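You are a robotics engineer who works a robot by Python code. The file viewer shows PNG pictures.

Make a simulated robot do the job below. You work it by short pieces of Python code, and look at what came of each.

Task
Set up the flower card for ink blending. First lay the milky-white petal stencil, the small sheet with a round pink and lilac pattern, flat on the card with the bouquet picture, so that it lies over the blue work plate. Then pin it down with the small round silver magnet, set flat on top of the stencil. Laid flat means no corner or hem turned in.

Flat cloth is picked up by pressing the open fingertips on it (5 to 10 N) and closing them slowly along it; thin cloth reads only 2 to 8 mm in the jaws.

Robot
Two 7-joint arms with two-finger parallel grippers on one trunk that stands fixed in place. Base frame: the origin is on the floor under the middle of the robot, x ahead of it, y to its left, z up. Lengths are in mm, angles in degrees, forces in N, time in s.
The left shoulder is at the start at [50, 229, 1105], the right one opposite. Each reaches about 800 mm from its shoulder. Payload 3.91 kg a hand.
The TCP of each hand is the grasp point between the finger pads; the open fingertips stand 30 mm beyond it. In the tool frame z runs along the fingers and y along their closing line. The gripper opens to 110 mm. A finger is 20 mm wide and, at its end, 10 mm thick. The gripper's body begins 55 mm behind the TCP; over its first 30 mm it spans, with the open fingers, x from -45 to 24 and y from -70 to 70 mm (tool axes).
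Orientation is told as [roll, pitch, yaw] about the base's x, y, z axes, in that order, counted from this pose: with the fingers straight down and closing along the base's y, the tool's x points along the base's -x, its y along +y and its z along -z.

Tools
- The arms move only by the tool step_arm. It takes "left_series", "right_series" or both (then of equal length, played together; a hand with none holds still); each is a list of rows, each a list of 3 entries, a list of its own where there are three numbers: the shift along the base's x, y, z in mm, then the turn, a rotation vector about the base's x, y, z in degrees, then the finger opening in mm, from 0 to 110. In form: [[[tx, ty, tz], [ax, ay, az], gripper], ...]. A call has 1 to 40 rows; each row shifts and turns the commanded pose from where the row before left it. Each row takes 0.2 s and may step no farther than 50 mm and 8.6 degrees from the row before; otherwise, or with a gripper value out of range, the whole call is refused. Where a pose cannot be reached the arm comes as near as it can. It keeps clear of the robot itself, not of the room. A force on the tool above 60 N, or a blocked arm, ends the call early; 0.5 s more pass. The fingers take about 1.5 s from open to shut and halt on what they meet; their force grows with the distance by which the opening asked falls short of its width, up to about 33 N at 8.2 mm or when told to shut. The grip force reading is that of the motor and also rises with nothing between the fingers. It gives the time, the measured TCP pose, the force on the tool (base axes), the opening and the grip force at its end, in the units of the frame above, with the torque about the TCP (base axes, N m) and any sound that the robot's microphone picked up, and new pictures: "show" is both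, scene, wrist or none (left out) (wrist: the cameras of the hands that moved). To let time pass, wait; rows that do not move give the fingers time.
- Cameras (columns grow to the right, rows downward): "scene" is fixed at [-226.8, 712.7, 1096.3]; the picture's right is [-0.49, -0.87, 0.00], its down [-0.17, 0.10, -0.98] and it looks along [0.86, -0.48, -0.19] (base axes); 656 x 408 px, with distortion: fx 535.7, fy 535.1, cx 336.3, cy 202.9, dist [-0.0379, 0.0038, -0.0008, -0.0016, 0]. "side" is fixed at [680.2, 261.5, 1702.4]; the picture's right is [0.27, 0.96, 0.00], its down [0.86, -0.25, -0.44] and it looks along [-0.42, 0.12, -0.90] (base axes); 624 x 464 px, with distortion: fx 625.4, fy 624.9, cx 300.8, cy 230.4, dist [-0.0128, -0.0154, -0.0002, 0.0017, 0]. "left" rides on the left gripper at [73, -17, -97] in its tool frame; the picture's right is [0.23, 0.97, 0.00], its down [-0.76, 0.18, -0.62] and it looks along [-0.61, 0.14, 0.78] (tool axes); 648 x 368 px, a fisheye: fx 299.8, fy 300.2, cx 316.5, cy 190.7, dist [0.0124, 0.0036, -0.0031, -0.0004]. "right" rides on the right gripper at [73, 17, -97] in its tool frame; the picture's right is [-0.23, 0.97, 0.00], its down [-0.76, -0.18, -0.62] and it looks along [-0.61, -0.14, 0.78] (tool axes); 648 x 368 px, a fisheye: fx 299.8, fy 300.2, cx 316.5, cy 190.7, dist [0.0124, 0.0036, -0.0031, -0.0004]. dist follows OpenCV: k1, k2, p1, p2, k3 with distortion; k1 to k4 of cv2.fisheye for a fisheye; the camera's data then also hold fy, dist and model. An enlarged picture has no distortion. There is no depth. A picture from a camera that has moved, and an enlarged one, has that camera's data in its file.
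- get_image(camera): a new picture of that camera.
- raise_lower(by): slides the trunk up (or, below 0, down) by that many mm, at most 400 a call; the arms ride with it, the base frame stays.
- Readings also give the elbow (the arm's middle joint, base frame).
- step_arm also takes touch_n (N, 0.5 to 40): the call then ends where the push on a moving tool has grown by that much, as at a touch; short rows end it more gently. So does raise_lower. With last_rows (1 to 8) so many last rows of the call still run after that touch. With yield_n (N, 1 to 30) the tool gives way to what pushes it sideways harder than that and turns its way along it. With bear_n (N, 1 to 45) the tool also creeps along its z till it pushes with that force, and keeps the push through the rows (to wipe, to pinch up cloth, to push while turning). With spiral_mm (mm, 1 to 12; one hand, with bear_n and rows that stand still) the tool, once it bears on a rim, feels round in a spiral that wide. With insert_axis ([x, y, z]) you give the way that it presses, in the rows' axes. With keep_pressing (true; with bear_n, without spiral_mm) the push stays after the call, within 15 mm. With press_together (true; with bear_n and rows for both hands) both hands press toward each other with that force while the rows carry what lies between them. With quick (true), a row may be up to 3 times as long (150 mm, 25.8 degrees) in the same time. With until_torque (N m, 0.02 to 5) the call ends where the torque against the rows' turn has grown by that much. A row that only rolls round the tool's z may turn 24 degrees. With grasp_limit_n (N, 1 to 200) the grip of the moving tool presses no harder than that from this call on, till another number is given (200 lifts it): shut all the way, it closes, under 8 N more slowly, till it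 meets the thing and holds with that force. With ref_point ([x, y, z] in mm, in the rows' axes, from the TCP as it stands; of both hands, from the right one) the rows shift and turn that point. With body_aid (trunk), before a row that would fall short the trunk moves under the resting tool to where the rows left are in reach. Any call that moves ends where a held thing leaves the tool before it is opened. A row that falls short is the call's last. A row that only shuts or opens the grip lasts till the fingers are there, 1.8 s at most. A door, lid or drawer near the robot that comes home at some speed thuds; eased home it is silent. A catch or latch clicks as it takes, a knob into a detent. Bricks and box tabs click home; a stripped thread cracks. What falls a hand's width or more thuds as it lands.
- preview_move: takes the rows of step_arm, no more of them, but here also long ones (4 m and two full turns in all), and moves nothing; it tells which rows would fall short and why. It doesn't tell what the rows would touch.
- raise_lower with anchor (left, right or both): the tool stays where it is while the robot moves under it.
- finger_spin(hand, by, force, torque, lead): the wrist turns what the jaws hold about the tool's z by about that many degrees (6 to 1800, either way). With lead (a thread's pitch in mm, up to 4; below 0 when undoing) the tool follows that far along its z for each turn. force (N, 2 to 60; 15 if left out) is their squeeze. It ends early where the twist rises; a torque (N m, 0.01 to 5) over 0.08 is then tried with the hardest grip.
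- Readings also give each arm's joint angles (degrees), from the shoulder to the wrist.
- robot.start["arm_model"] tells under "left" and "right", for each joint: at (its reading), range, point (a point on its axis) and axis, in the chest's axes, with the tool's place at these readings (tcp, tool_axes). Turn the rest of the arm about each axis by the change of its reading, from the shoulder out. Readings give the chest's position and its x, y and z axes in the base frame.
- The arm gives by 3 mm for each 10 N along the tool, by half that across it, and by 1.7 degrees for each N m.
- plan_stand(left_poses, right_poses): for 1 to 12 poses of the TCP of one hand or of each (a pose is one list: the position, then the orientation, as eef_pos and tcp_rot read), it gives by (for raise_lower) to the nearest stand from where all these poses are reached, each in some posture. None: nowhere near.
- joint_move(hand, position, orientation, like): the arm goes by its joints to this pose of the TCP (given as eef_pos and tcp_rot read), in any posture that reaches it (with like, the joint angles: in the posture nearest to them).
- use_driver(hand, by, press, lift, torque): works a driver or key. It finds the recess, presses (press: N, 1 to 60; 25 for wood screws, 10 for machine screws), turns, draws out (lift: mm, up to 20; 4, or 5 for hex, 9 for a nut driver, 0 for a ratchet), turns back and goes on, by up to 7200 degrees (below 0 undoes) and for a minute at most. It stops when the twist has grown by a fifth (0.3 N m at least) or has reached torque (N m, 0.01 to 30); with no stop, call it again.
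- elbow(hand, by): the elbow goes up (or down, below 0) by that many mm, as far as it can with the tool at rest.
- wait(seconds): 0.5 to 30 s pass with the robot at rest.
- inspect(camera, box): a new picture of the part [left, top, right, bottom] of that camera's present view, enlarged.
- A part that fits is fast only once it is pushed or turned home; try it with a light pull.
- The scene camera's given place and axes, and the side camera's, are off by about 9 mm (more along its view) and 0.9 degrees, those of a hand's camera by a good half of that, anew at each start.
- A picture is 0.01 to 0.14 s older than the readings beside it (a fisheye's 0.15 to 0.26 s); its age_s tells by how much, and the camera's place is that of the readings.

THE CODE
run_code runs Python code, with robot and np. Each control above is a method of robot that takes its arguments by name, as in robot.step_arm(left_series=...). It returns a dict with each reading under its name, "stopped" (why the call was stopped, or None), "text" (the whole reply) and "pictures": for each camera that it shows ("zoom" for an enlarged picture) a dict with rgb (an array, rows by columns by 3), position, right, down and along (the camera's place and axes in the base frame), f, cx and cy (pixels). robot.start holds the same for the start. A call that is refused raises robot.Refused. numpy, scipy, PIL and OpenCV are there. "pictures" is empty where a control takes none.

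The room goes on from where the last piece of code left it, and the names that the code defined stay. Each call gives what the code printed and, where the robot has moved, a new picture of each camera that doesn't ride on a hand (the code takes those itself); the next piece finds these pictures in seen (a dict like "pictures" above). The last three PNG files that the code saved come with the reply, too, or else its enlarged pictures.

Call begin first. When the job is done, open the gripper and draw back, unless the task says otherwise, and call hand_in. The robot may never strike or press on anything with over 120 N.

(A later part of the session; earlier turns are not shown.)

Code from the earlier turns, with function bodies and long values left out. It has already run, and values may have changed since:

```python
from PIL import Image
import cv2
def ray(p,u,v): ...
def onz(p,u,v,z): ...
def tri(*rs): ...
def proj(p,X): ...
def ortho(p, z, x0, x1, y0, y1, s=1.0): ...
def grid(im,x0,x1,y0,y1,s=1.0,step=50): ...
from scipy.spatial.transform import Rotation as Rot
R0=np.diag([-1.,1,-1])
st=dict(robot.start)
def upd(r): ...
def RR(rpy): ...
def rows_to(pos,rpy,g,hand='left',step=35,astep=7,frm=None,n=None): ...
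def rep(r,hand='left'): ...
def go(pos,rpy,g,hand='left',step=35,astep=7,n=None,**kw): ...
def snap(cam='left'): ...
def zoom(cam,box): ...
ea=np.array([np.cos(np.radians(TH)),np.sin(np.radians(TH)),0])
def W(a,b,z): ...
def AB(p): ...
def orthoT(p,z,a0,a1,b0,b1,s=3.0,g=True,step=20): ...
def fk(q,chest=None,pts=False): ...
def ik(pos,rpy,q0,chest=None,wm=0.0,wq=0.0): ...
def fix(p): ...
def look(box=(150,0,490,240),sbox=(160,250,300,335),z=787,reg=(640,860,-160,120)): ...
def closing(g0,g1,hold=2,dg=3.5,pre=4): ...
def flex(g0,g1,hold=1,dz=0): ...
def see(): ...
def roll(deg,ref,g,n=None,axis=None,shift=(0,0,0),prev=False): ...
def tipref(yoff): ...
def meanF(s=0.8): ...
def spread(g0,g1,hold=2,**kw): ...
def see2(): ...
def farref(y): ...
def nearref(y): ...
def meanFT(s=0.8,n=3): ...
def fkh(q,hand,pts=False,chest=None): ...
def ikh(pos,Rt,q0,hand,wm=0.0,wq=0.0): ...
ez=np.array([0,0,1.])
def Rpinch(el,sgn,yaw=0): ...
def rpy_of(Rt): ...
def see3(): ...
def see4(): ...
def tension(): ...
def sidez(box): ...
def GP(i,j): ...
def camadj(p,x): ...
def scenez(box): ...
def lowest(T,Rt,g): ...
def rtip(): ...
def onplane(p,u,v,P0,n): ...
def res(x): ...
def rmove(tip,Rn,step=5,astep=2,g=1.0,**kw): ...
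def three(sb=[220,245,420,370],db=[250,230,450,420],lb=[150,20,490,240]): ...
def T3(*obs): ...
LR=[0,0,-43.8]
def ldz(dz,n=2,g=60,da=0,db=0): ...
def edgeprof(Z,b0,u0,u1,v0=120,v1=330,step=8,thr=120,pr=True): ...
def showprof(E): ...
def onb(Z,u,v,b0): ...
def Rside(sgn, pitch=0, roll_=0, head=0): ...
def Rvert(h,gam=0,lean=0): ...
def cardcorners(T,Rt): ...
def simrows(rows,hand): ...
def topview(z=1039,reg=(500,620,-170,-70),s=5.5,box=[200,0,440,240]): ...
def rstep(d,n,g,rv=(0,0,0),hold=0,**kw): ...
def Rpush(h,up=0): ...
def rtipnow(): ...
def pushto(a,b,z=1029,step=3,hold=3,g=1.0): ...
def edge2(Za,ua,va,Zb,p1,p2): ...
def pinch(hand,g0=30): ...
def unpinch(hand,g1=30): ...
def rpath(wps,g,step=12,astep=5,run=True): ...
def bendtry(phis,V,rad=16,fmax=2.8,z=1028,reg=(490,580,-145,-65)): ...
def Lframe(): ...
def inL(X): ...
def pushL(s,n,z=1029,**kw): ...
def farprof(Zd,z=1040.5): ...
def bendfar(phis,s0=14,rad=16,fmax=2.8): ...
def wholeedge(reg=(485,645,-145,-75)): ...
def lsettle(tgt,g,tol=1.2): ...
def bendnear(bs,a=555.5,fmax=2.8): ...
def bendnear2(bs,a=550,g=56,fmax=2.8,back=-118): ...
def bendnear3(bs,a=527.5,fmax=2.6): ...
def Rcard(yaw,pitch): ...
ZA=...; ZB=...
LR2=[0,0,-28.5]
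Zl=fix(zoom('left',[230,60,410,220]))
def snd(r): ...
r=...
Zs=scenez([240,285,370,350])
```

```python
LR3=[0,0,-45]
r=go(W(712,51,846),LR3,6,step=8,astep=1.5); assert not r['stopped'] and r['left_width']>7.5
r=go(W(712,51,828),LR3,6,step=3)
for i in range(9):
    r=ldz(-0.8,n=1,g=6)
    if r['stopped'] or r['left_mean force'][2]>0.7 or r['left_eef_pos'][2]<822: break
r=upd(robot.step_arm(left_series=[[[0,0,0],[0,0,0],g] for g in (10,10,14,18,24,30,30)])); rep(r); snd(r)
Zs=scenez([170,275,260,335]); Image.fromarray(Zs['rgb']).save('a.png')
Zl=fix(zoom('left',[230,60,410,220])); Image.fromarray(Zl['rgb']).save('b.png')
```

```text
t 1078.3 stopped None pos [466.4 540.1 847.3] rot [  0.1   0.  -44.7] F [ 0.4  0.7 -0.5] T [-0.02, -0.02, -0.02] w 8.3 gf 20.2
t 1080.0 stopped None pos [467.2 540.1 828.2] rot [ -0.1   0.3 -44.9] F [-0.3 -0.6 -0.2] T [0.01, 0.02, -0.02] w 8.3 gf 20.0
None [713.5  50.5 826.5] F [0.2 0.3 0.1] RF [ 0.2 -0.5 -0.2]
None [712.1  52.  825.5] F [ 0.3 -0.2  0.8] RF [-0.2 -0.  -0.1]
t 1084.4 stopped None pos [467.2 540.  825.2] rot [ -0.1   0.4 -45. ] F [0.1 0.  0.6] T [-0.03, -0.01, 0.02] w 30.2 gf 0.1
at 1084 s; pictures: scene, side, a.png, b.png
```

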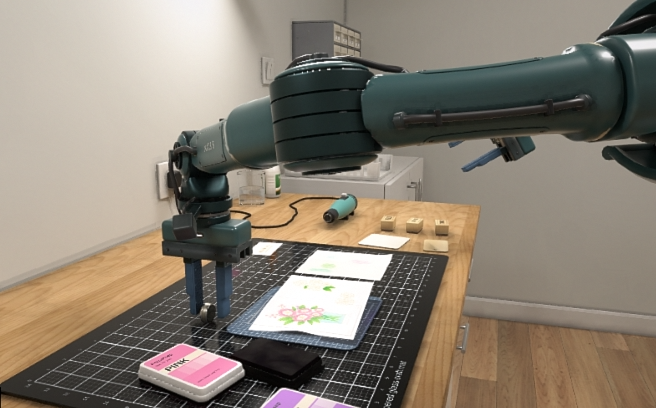

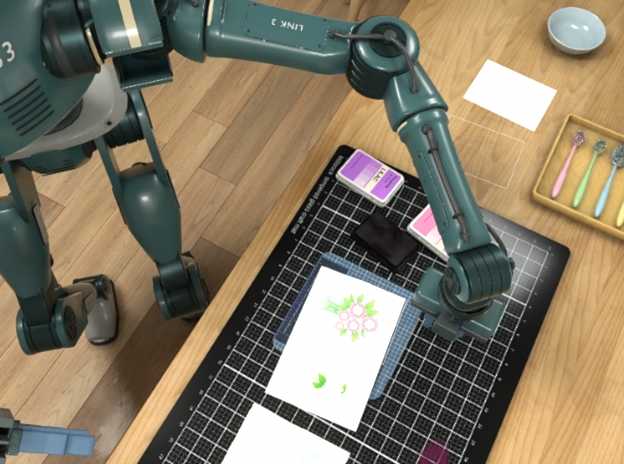

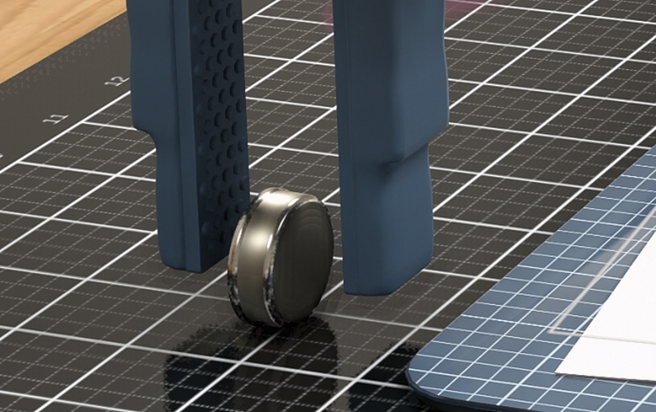

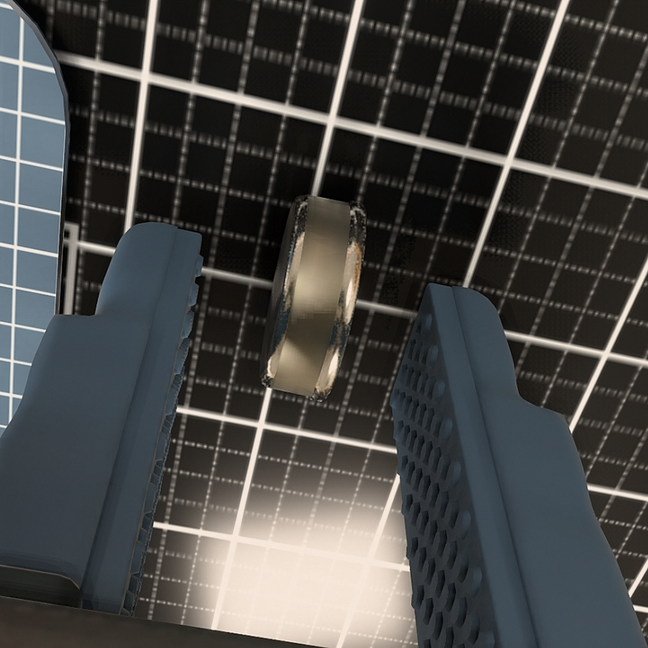

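```python
r=ldz(12,n=4,g=30)
r=upd(robot.step_arm(left_series=[[[0,0,0],[0,0,0],g] for g in (40,50,60,60,60)]))
r=go(W(731,52,837),LR3,60,step=4); lsettle(W(731,52,837),60)
r=ldz(0,n=14,g=60,da=18); snd(r)
Zs=scenez([160,275,250,335]); Image.fromarray(Zs['rgb']).save('a.png')
Zl=fix(zoom('left',[200,40,440,220])); Image.fromarray(Zl['rgb']).save('b.png')
```

```text
None [712.1  50.6 838. ] F [-0.3  0.2 -0.1] RF [-0.1  0.1 -0.5]
t 1089.4 stopped None pos [480.1 555.3 837.2] rot [ -0.1  -0.1 -44.9] F [ 0.2 -0.1  0. ] T [0.0, 0.01, 0.02] w 60.4 gf 0.2
[731.7  51.5 837.9]
None [748.5  52.  837.5] F [-0.  -0.3  0. ] RF [0.1 0.1 0.1]
at 1095 s; pictures: scene, side, a.png, b.png
```

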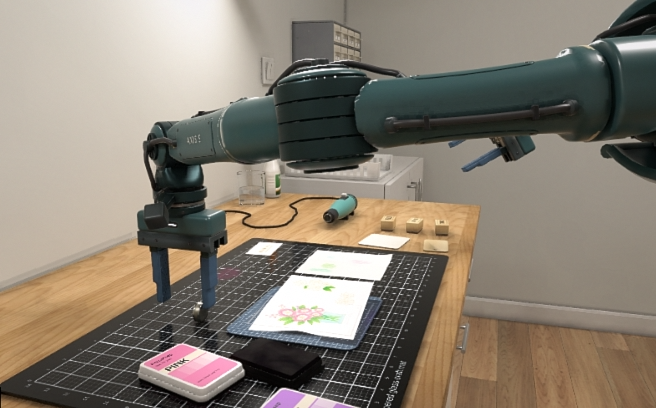

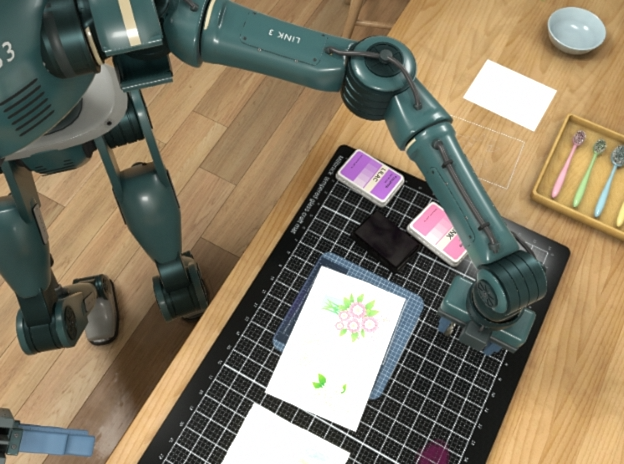

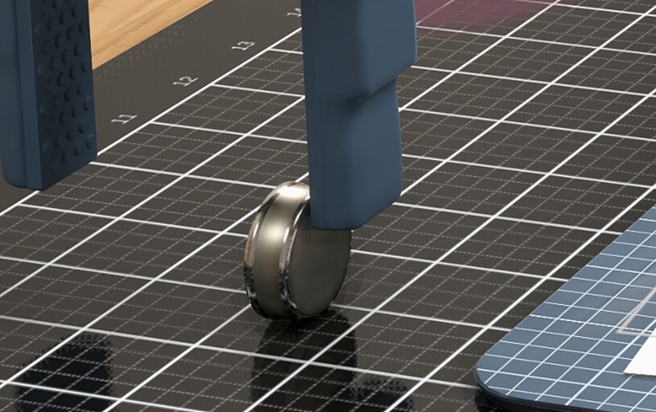

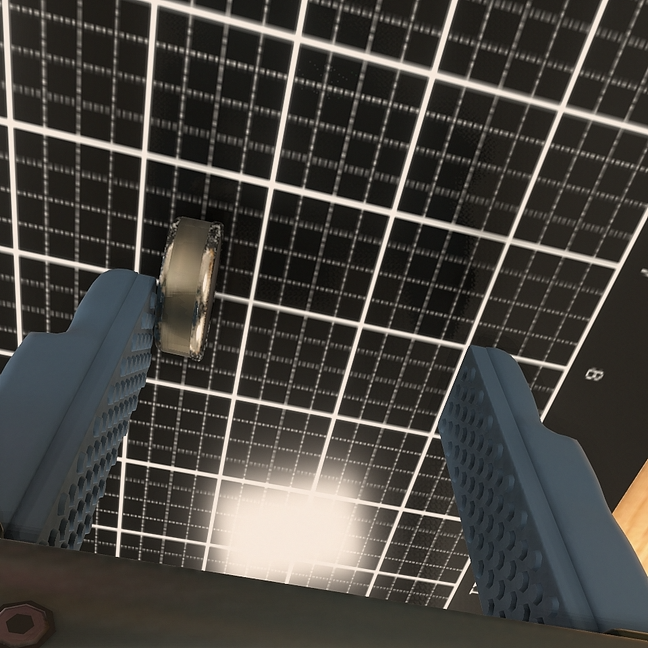

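```python
d=(12*ea+4.5*ez)/6
print(robot.preview_move(left_series=[[list(map(float,d)),[0,0,0],60]]*6)['text'])
r=ldz(4.5,n=6,g=60,da=12); snd(r)
Zs=scenez([150,275,240,335]); Image.fromarray(Zs['rgb']).save('a.png')
Zl=fix(zoom('left',[200,40,440,220])); Image.fromarray(Zl['rgb']).save('b.png')
```

```text
every row is in reach
None [760.5  52.5 841.9] F [-0.2  0.1  0. ] RF [-0.1  0.1  0.2]
at 1097 s; pictures: scene, side, a.png, b.png
```

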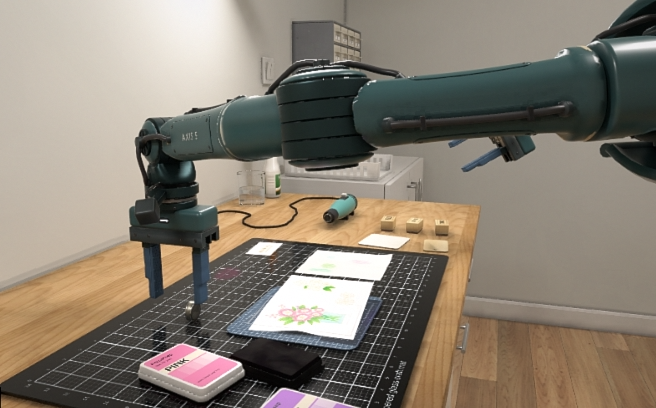

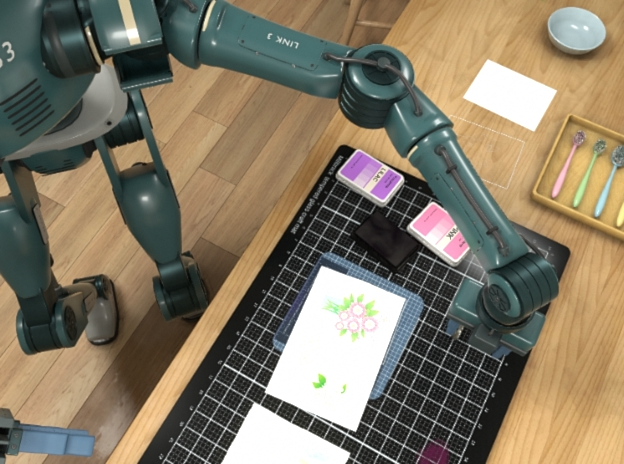

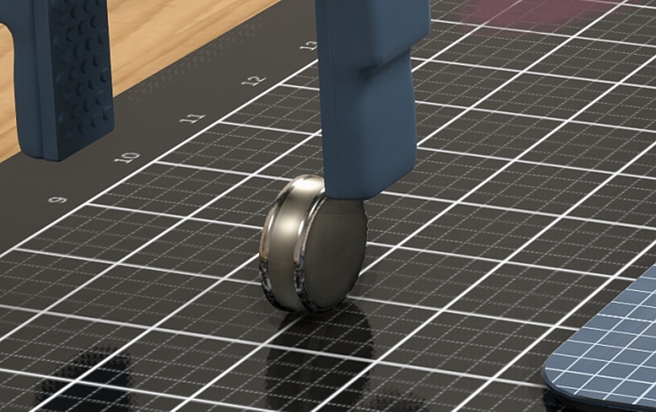

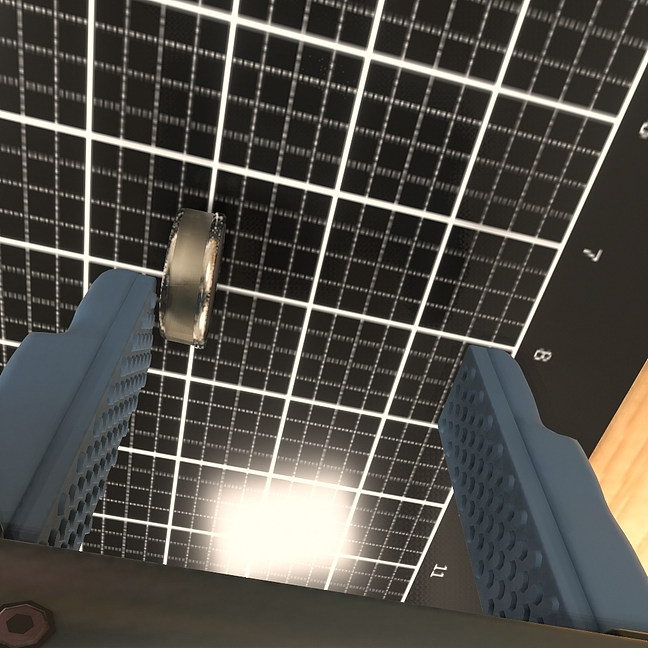

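```python
r=ldz(14,n=4,g=60,da=-3)
r=go(W(744,30,862),LR3,34,step=8)
r=upd(robot.step_arm(left_series=[[[0,0,0],[0,0,0],34]]*3))
Zl=fix(zoom('left',[200,0,440,200]))
Image.fromarray(orthoT(Zl,799.6,705,765,22,82,s=8,step=10)).save('b.png'); print(AB(Zl['position']))
```

```text
None [759.5  51.  857.5] F [ 0.2 -0.1 -0. ] RF [-0.3  0.  -0.2]
t 1099.9 stopped None pos [503.4 547.7 861. ] rot [  0.1  -0.1 -45.4] F [ 1.   1.1 -0.5] T [0.03, 0.01, 0.0] w 48.4 gf 0.0
[729.6  95.3 958.1]
at 1101 s; pictures: scene, side, b.png
```

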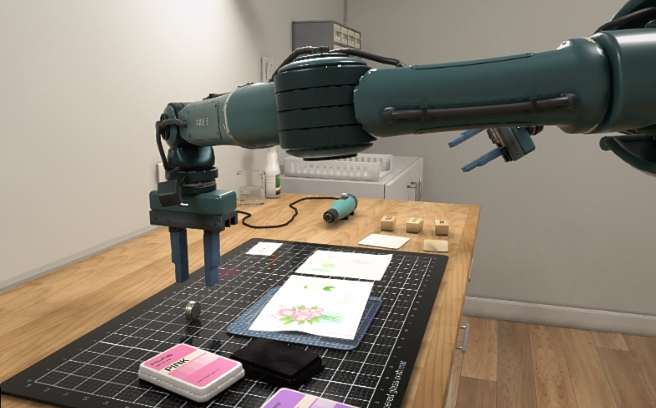

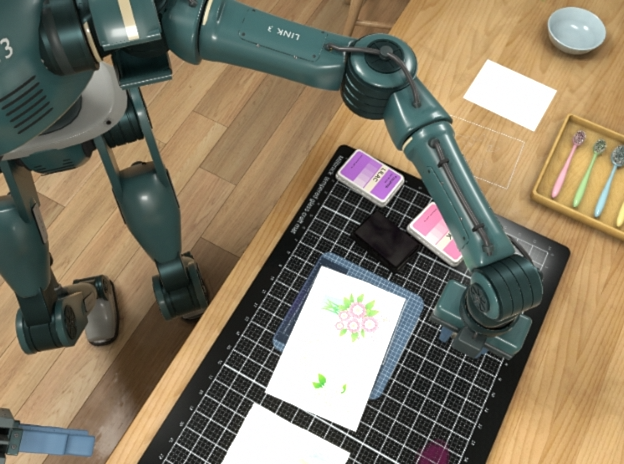

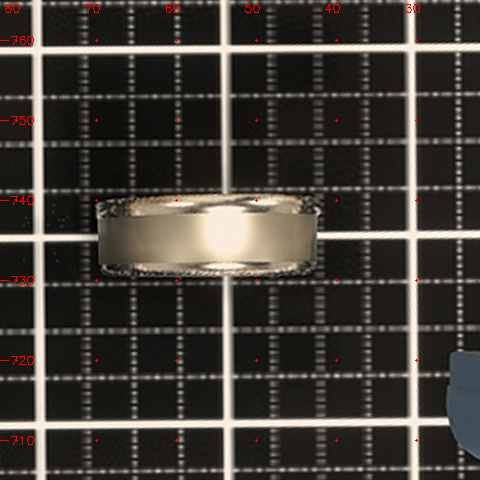

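```python
r=go(W(735.5,56,852),LR3,30,step=8)
r=go(W(735.5,56,834),LR3,30,step=4); lsettle(W(735.5,56,833.3),30,tol=0.9)
r=upd(robot.step_arm(left_series=closing(30,6,hold=1,dg=3,pre=1),grasp_limit_n=12)); rep(r); snd(r)
zg=st['left_eef_pos'][2]; print(AB(st['left_eef_pos']))
assert 7.5<r['left_width']<10.5
r=ldz(10,n=4,g=6)
Rlean=Rot.from_rotvec(ea*np.radians(-38))*RR([0,0,45]); elean=rpy_of(Rlean.as_matrix()@R0); print(elean)
rows=rows_to(W(728,40,845),[0,0,45],6,'left',step=8,astep=5)
rows2=rows_to(W(728,40,836),elean,6,'left',step=8,astep=3,frm=(W(728,40,845),[0,0,45]))
pv=robot.preview_move(left_series=rows+rows2)['text']; print(len(rows+rows2),pv)
if 'every' in pv:
    r=upd(robot.step_arm(left_series=rows+rows2)); rep(r); snd(r)
Zl=fix(zoom('left',[230,60,410,220])); Image.fromarray(Zl['rgb']).save('b.png')
Zd=sidez([380,270,530,400]); Image.fromarray(Zd['rgb']).save('a.png')
```

```text
t 1101.9 stopped None pos [481.6 559.6 852. ] rot [  0.2   0.2 -44.8] F [-0.7 -0.9 -0.8] T [0.01, 0.04, 0.0] w 30.6 gf 0.0
t 1103.2 stopped None pos [478.4 558.7 834. ] rot [ -0.5   0.1 -44.8] F [ 0.  -0.3 -0.2] T [0.0, 0.01, 0.02] w 30.6 gf 0.0
[736.2  56.8 833.9]
t 1107.3 stopped None pos [480.5 560.7 834. ] rot [ -0.4   0.1 -44.8] F [-0.3 -0.6 -1.4] T [-0.03, 0.0, 0.0] w 8.2 gf 20.2
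[736.2  56.7 834. ]
None [735.3  57.2 843.6] F [ 0.2 -0.1 -0.3] RF [0.  0.1 0.3]
[-38.   0.  45.]
31 every row is in reach
t 1115.6 stopped None pos [487.4 543.5 836.9] rot [-38.5  -0.2  45.1] F [ 0.9 -0.5  0.1] T [-0.03, 0.0, -0.01] w 8.2 gf 20.1
at 1116 s; pictures: scene, side, b.png, a.png
```

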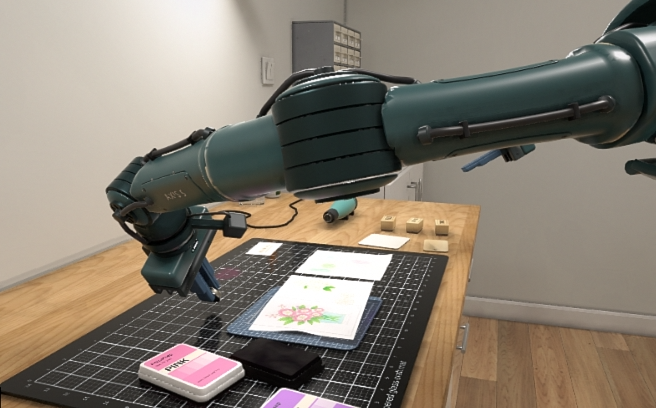

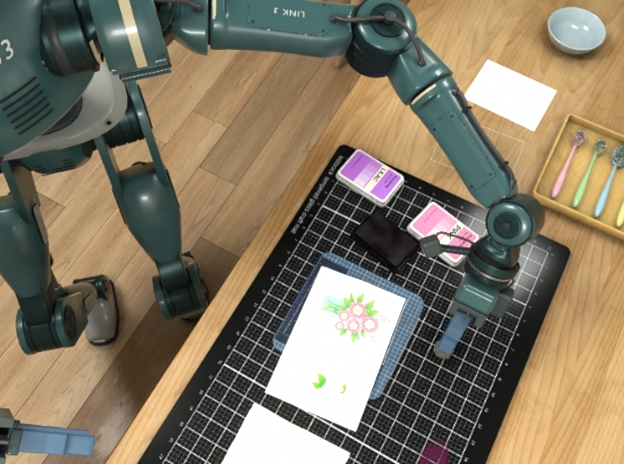

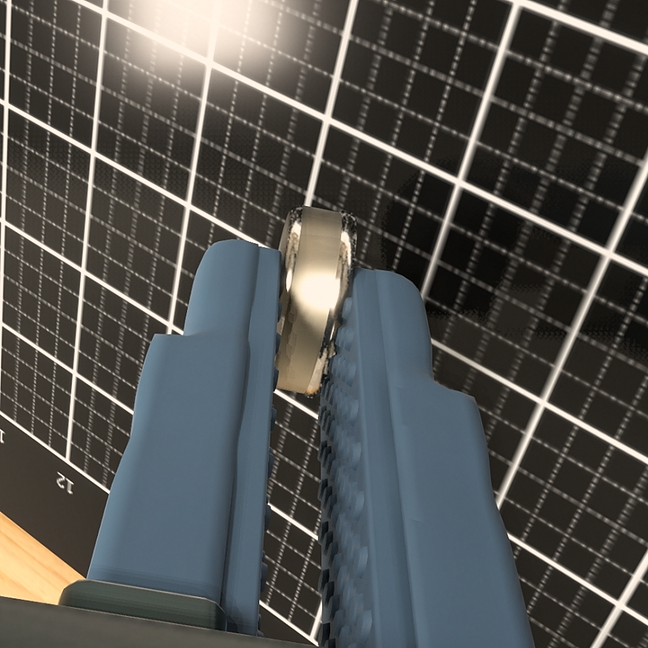

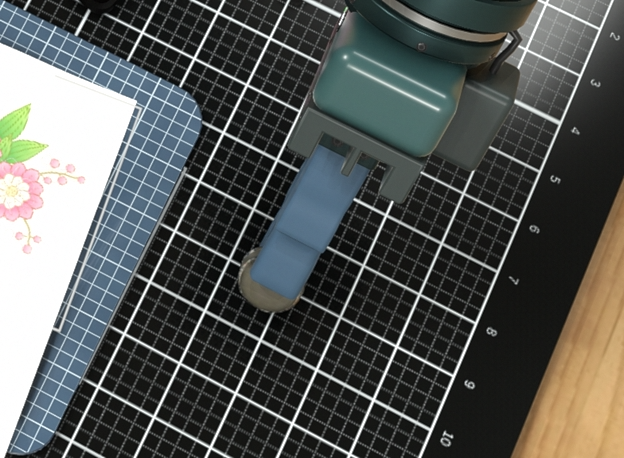

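```python
r=ldz(-7,n=4,g=6)
for i in range(8):
    r=ldz(-0.9,n=1,g=6)
    if r['stopped'] or r['left_mean force'][2]>0.6 or r['left_eef_pos'][2]<824.5: break
r=upd(robot.step_arm(left_series=[[[0,0,0],[0,0,0],g] for g in (10,10,13.5,17,21,21)])); rep(r); snd(r)
Zl=fix(zoom('left',[230,60,410,220])); Image.fromarray(Zl['rgb']).save('a.png')
r=ldz(3,n=10,g=21,db=20); snd(r)
Zl=fix(zoom('left',[200,40,440,220])); Image.fromarray(Zl['rgb']).save('b.png')
```

```text
None [728.3  38.5 830.8] F [-0.2  0.2 -0.2] RF [ 0.3 -0.2  0.1]
None [728.1  39.4 829.2] F [-0.1 -0.1 -0.2] RF [-0.2 -0.   0. ]
None [728.8  37.5 826. ] F [ 0.1  0.1 -0.4] RF [-0.2 -0.   0.3]
None [728.   39.4 826.7] F [ 0.2 -0.2  0.5] RF [ 0.  -0.2  0.2]
None [727.9  39.5 826.6] F [-0.1 -0.   2.1] RF [ 0.3  0.2 -0.4]
t 1123.4 stopped None pos [486.9 542.5 826.6] rot [-37.9  -0.4  45. ] F [-0.7  0.5 -0.3] T [0.02, 0.01, 0.04] w 20.4 gf 0.1
None [728.5  58.1 827.9] F [-0.2  0.2  0.1] RF [-0.3 -0.3  0.3]
at 1126 s; pictures: scene, side, a.png, b.png
```

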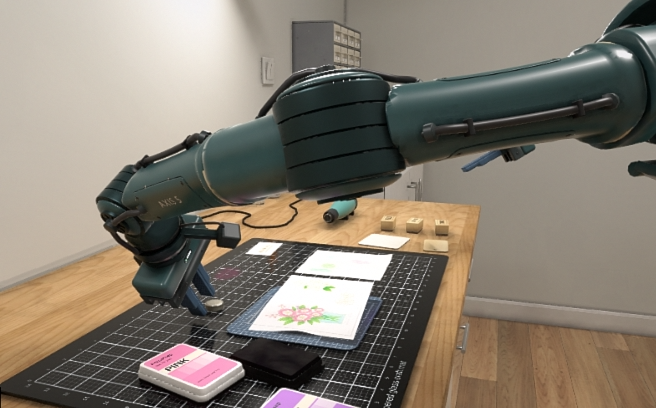

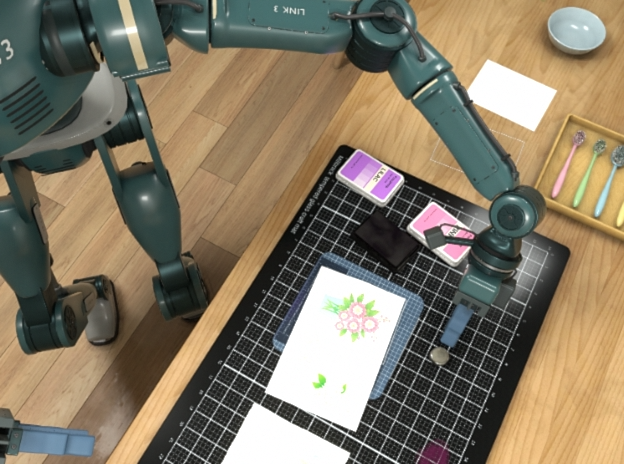

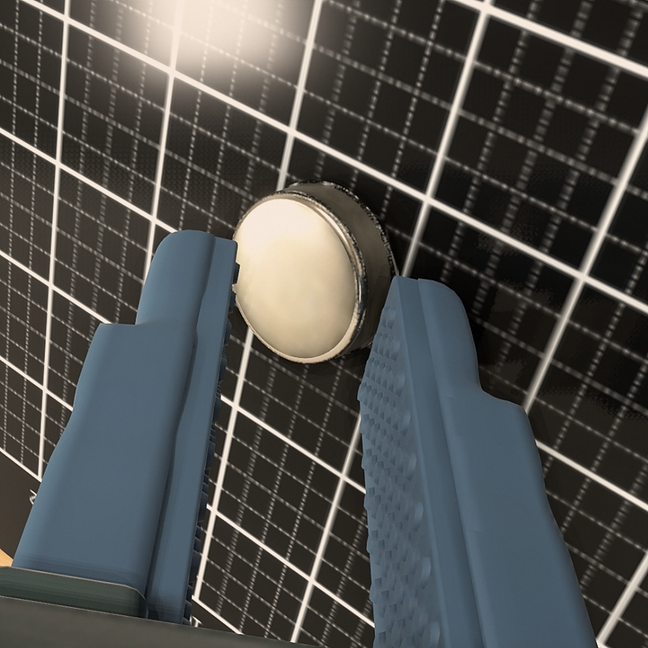

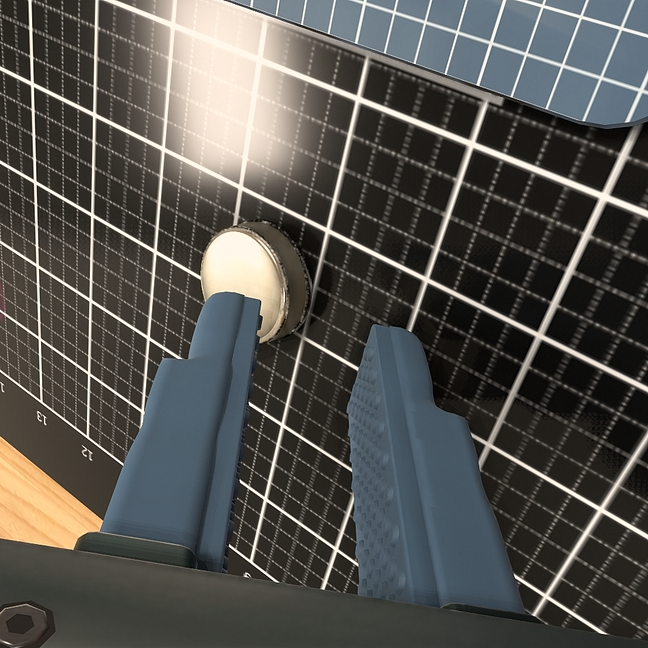

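```python
r=ldz(30,n=5,g=21,db=15)
r=go(W(728,30,880),[0,0,45],44,step=12,astep=5); assert not r['stopped']
r=go(W(728,15,850),LR,44,step=12,astep=7); assert not r['stopped']
r=upd(robot.step_arm(left_series=[[[0,0,0],[0,0,0],44]]*3))
Zl=fix(zoom('left',[150,20,490,240]))
Image.fromarray(orthoT(Zl,796.1,698,758,-15,45,s=8,step=10)).save('b.png')
```

```text
None [728.6  73.  859.2] F [-0.1  0.   0.1] RF [-0.  -0.1 -0.1]
t 1130.2 stopped None pos [493.  535.7 880.7] rot [ 0.1 -0.1 45.1] F [-0.1  0.8  0.6] T [0.0, 0.02, -0.02] w 43.4 gf 0.0
t 1133.2 stopped None pos [503.9 525.7 848.8] rot [ -0.4   0.4 -44. ] F [ 1.  -0.3 -0.5] T [-0.01, -0.01, -0.01] w 43.4 gf 0.1
at 1134 s; pictures: scene, side, b.png
```

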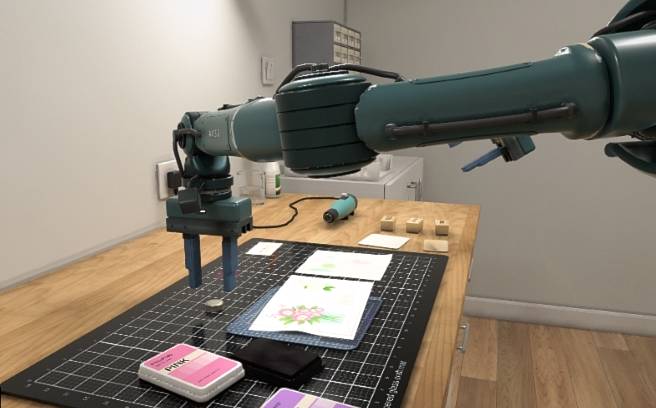

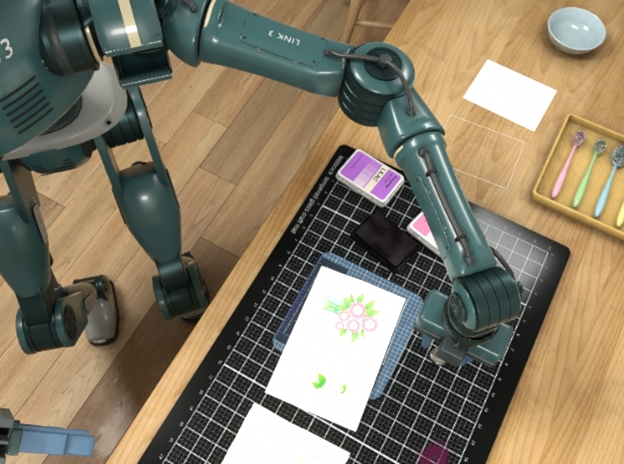

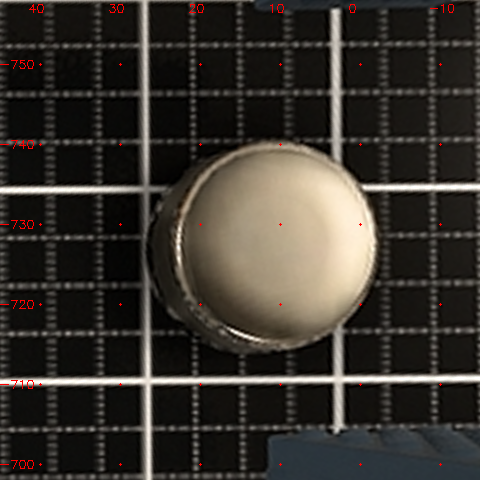

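```python
r=go(W(728,11,828),LR,44,step=6)
r=go(W(728,11,820.5),LR,44,step=2,touch_n=3); lsettle(W(728,11,820.0),44,tol=0.8)
r=upd(robot.step_arm(left_series=closing(44,22,hold=1,dg=3,pre=1),grasp_limit_n=14)); rep(r); zg=st['left_eef_pos'][2]; print(AB(st['left_eef_pos']))
for dz in (3,9):
    r=ldz(dz,n=3,g=22); print(r['left_width'],r['left_finger_force'])
    if r['stopped']: break
Zs=scenez([170,265,260,325]); Image.fromarray(Zs['rgb']).save('a.png')
Zl=fix(zoom('left',[230,60,410,220])); Image.fromarray(Zl['rgb']).save('b.png')
```

```text
t 1135.1 stopped None pos [508.3 521.8 826. ] rot [ -0.3  -0.1 -43.8] F [-0.1  0.7  0.3] T [0.0, -0.02, 0.03] w 43.4 gf 0.2
t 1136.0 stopped None pos [506.  523.3 822.2] rot [  0.3   0.1 -43.8] F [-0.4 -0.7  0.9] T [-0.01, 0.03, 0.0] w 43.4 gf 0.0
[728.7   9.8 818.4]
t 1139.9 stopped None pos [508.4 522.1 818.5] rot [  0.3   0.1 -43.8] F [ 0.   0.2 -0.1] T [-0.01, 0.05, 0.03] w 25.8 gf 11.8
[728.7   9.7 818.5]
None [728.7   9.9 821.6] F [ 0.1  0.2 -0.2] RF [ 0.1  0.4 -0.1]
25.8 11.8
None [728.1   9.8 831.3] F [-0.1 -0.  -0.3] RF [ 0.1 -0.   0.1]
25.8 11.7
at 1143 s; pictures: scene, side, a.png, b.png
```

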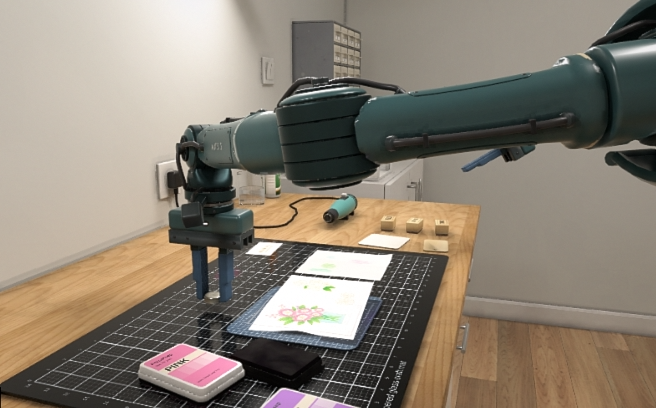

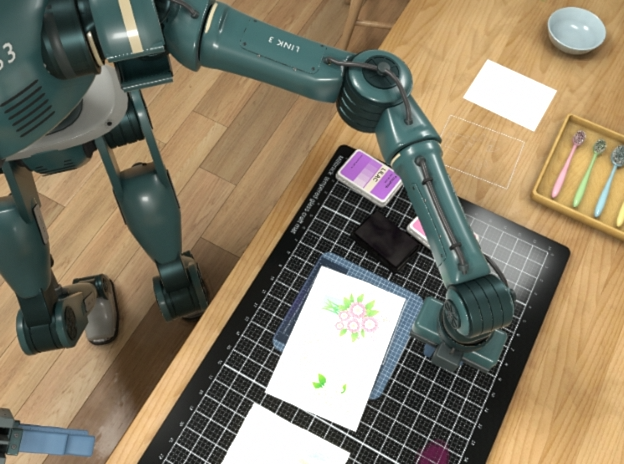

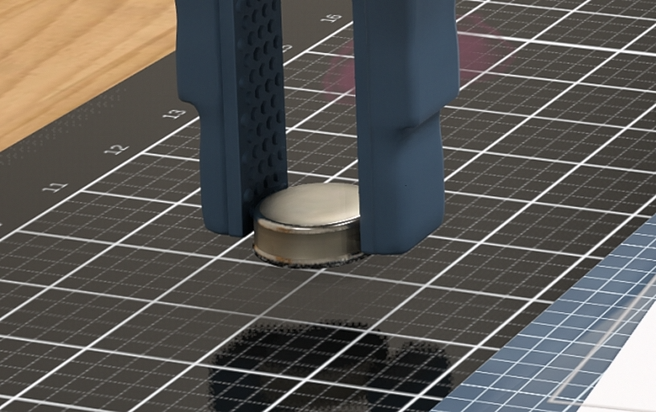

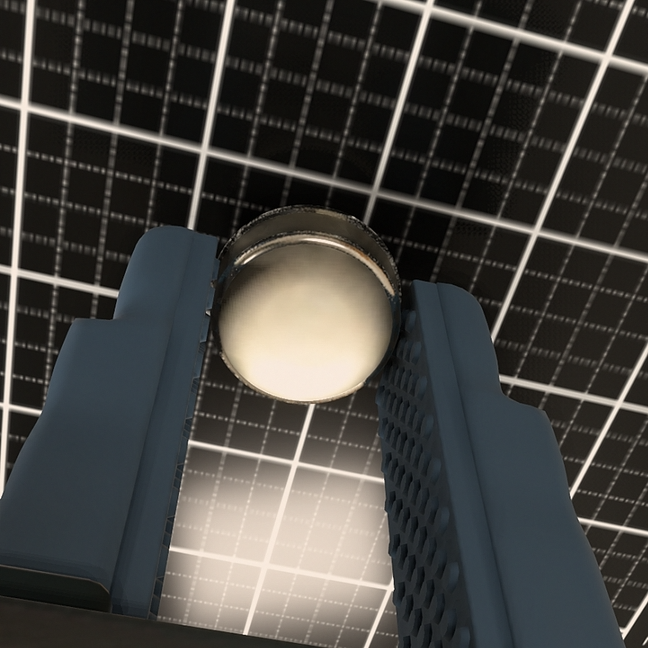

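```python
r=ldz(-10,n=5,g=22)
for i in range(8):
    r=ldz(-0.8,n=1,g=22)
    if r['stopped'] or r['left_mean force'][2]>0.5 or r['left_eef_pos'][2]<818.0: break
r=upd(robot.step_arm(left_series=[[[0,0,0],[0,0,0],g] for g in (27,31,36,36)])); rep(r); snd(r)
for i in range(8):
    z=st['left_eef_pos'][2]
    if 819.8<=z<=820.9: break
    r=ldz(0.7*(820.3-z),n=1,g=36)
r=upd(robot.step_arm(left_series=closing(36,22,hold=1,dg=3,pre=1),grasp_limit_n=14)); rep(r); zg=st['left_eef_pos'][2]; print(AB(st['left_eef_pos']))
for dz in (3,9):
    r=ldz(dz,n=3,g=22); print(r['left_width'],r['left_finger_force'])
    if r['stopped']: break
Zs=scenez([170,265,260,325]); Image.fromarray(Zs['rgb']).save('a.png')
Zl=fix(zoom('left',[230,60,410,220])); Image.fromarray(Zl['rgb']).save('b.png')
```

```text
None [729.9  11.4 821.9] F [-0.1 -0.2 -0.1] RF [ 0.3  0.3 -0.3]
None [729.2  11.2 819.6] F [ 0.  -0.1 -0.2] RF [ 0.   0.3 -0.1]
None [729.2  11.2 819.6] F [ 0.1 -0.1 -0.2] RF [-0.  -0.1 -0.1]
None [728.5   8.9 818.6] F [-0.  -0.2  1.3] RF [0. 0. 0.]
t 1149.9 stopped None pos [508.8 521.3 818.4] rot [  0.3   0.2 -43.8] F [ 0.4  1.  -0.9] T [0.02, -0.01, 0.0] w 36.0 gf 0.1
None [728.9   8.6 819.9] F [-0.3 -0.   0.1] RF [ 0.1  0.2 -0.3]
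t 1152.5 stopped None pos [509.3 521.5 819.9] rot [  0.3   0.2 -43.8] F [ 0.1 -0.3 -0.8] T [0.0, 0.0, -0.06] w 26.2 gf 11.8
[728.9   8.6 819.9]
None [728.4  10.  822.4] F [-0.2 -0.2 -0.4] RF [-0.2  0.1  0.3]
26.2 11.7
None [730.2  10.4 831.4] F [-0.  -0.1 -0. ] RF [ 0.1 -0.1 -0.2]
26.2 11.3
at 1156 s; pictures: scene, side, a.png, b.png
```

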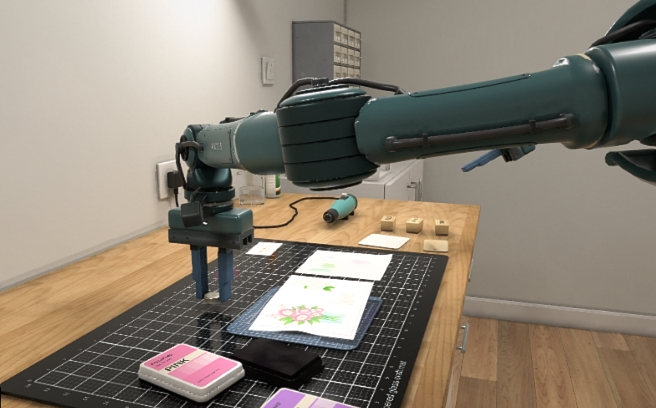

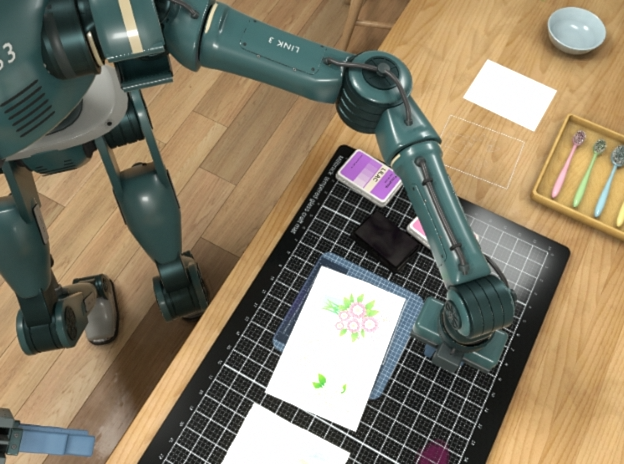

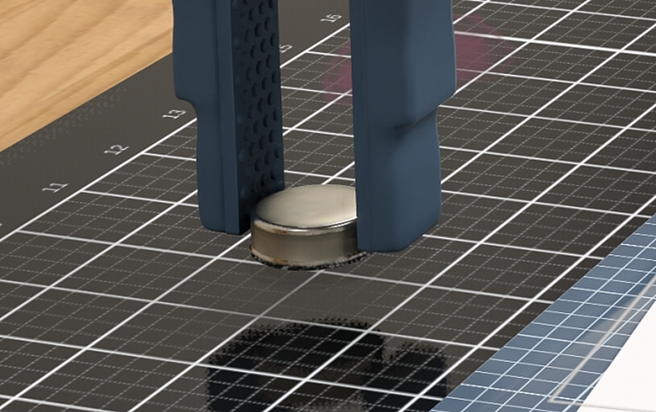

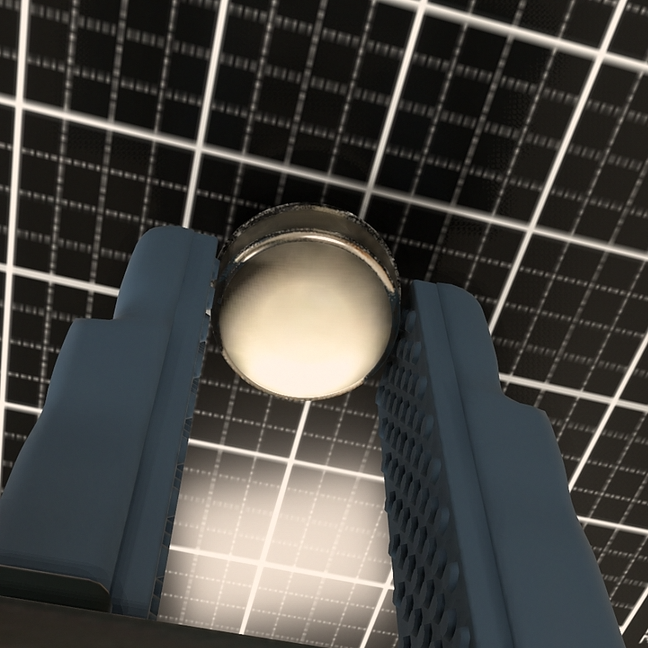

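```python
r=go(W(729,12,846),LR,22,step=4); assert not r['stopped']
r=go(W(582,37,846),LR,22,step=7); assert not r['stopped'] and r['left_width']>24
r=go(W(582,37,836),LR,22,step=3); lsettle(W(582,37,835),22)
r=ldz(-4,n=3,g=22)
for i in range(10):
    z=st['left_eef_pos'][2]
    if r['stopped'] or r['left_mean force'][2]>0.4 or z<826.6: break
    r=ldz(-1.0,n=1,g=22)
print(r['left_width'],r['left_finger_force'])
Zs=scenez([255,295,355,348]); Image.fromarray(Zs['rgb']).save('a.png')
Zl=fix(zoom('left',[170,30,470,240])); Image.fromarray(Zl['rgb']).save('b.png')
```

```text
t 1156.6 stopped None pos [506.1 522.3 846.2] rot [  0.4   0.1 -43.8] F [-0.3 -0.3 -0.3] T [0.05, 0.01, 0.01] w 26.2 gf 11.5
t 1161.4 stopped None pos [385.  439.6 846.8] rot [ -0.4  -0.1 -43.8] F [-1.  -0.2  0.2] T [0.0, 0.01, -0.01] w 26.2 gf 11.7
t 1162.6 stopped None pos [385.8 437.9 835.5] rot [ -0.1   0.  -43.7] F [-0.6  0.1 -0.3] T [-0.02, 0.0, 0.01] w 26.2 gf 10.8
[582.4  36.8 835.5]
None [581.5  36.1 831.8] F [-0.3  0.2 -0.4] RF [ 0.  -0.2  0.1]
None [583.2  37.1 831.3] F [-0.2 -0.1 -0.3] RF [-0.1  0.2 -0.1]
None [582.2  36.8 829.2] F [-0.2  0.3 -0.2] RF [-0.1  0.   0.1]
None [581.5  36.1 828. ] F [ 0.3 -0.1 -0.2] RF [-0.2 -0.   0.1]
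None [582.2  36.3 828.3] F [ 0.1 -0.  -0.1] RF [0.2 0.1 0.4]
None [581.5  37.1 826.7] F [ 0.1 -0.2 -0.2] RF [0.2 0.4 0.2]
None [582.1  36.8 826.1] F [0.3 0.1 0.2] RF [-0.1 -0.2 -0.1]
26.2 11.7
at 1171 s; pictures: scene, side, a.png, b.png
```

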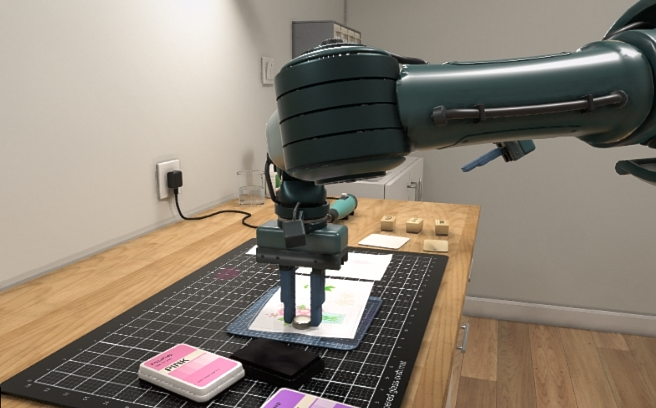

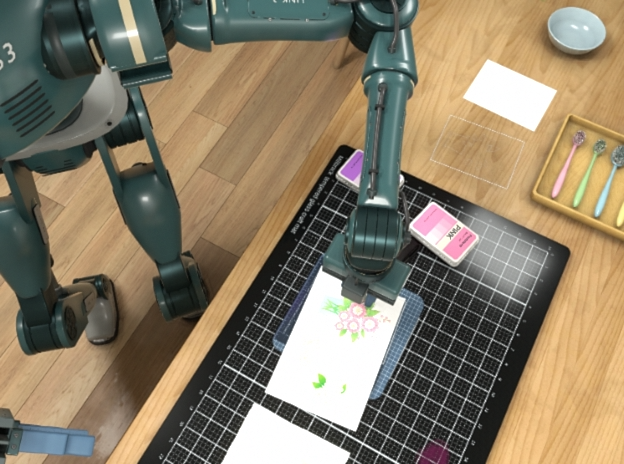

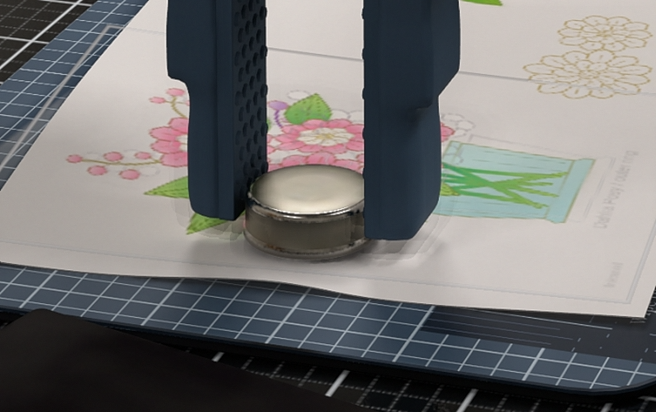

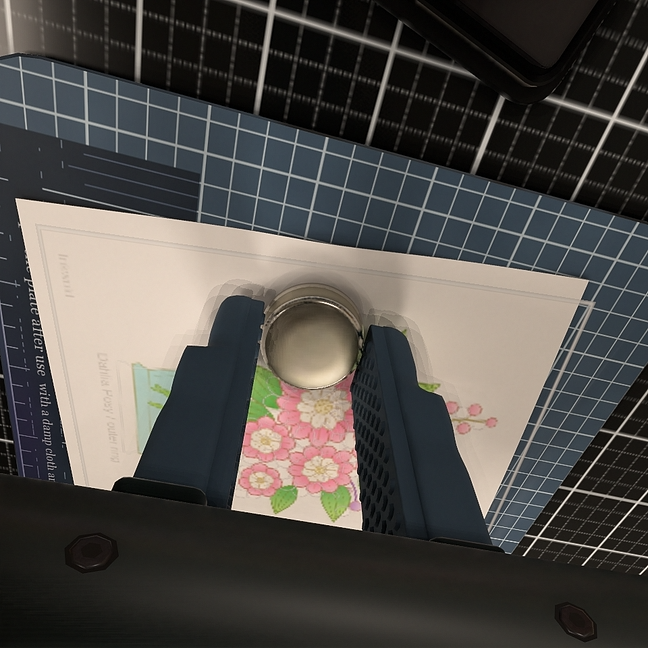

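```python
def film(n=3,dt=0.5,box=[275,300,335,342]):
    ims=[]
    for i in range(n):
        if i:
            r=upd(robot.wait(seconds=dt)); snd(r)
        Z=scenez(box); ims.append(cv2.resize(Z['rgb'],None,fx=0.55,fy=0.55))
    return np.hstack(ims)
r=upd(robot.step_arm(left_series=[[[0,0,0],[0,0,0],g] for g in (25.2,29,29)])); rep(r); snd(r)
Image.fromarray(film()).save('a.png'); print(st['left_width'],AB(st['left_mean force']))
Zl=fix(zoom('left',[230,60,410,220])); Image.fromarray(Zl['rgb']).save('b.png')
```

```text
t 1172.0 stopped None pos [385.6 437.6 826.1] rot [ -0.1   0.  -43.7] F [ 0.3  0.  -0.6] T [0.02, 0.01, 0.01] w 29.1 gf 0.0
29.1 [-0.1  0.2  0.1]
at 1173 s; pictures: scene, side, a.png, b.png
```

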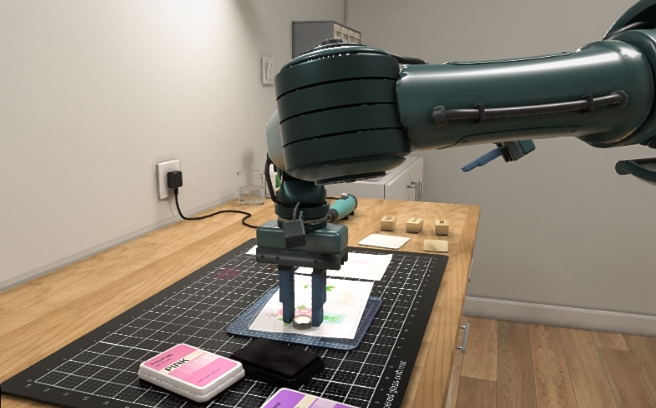

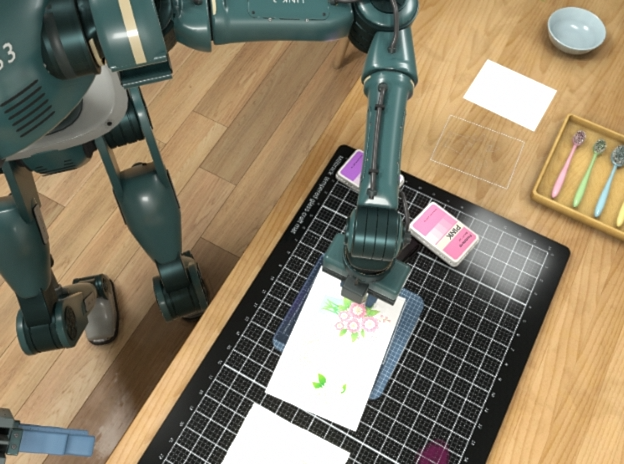

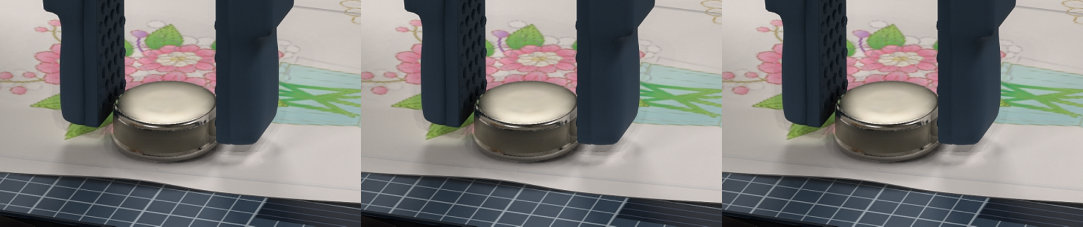

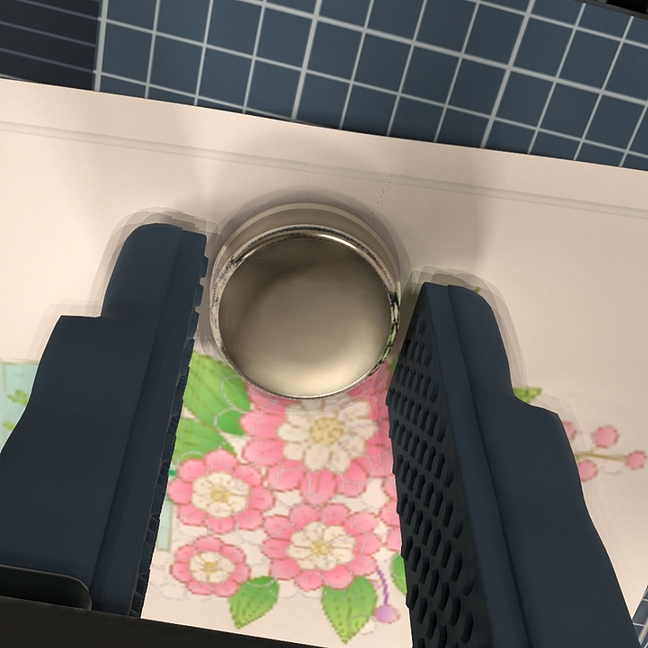

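```python
r=upd(robot.step_arm(left_series=[[[0,0,0],[0,0,0],g] for g in (33,37,42,48,54,60,60)])); rep(r); snd(r)
Image.fromarray(film(box=[265,295,345,345])).save('a.png'); print(st['left_width'],AB(st['left_mean force']))
```

```text
t 1174.6 stopped None pos [385.6 437.6 826.1] rot [ -0.1   0.  -43.7] F [-0.1  0.4  0.2] T [0.0, 0.0, 0.01] w 60.2 gf 0.0
60.2 [ 0.1 -0.   0.1]
at 1176 s; pictures: scene, side, a.png
```

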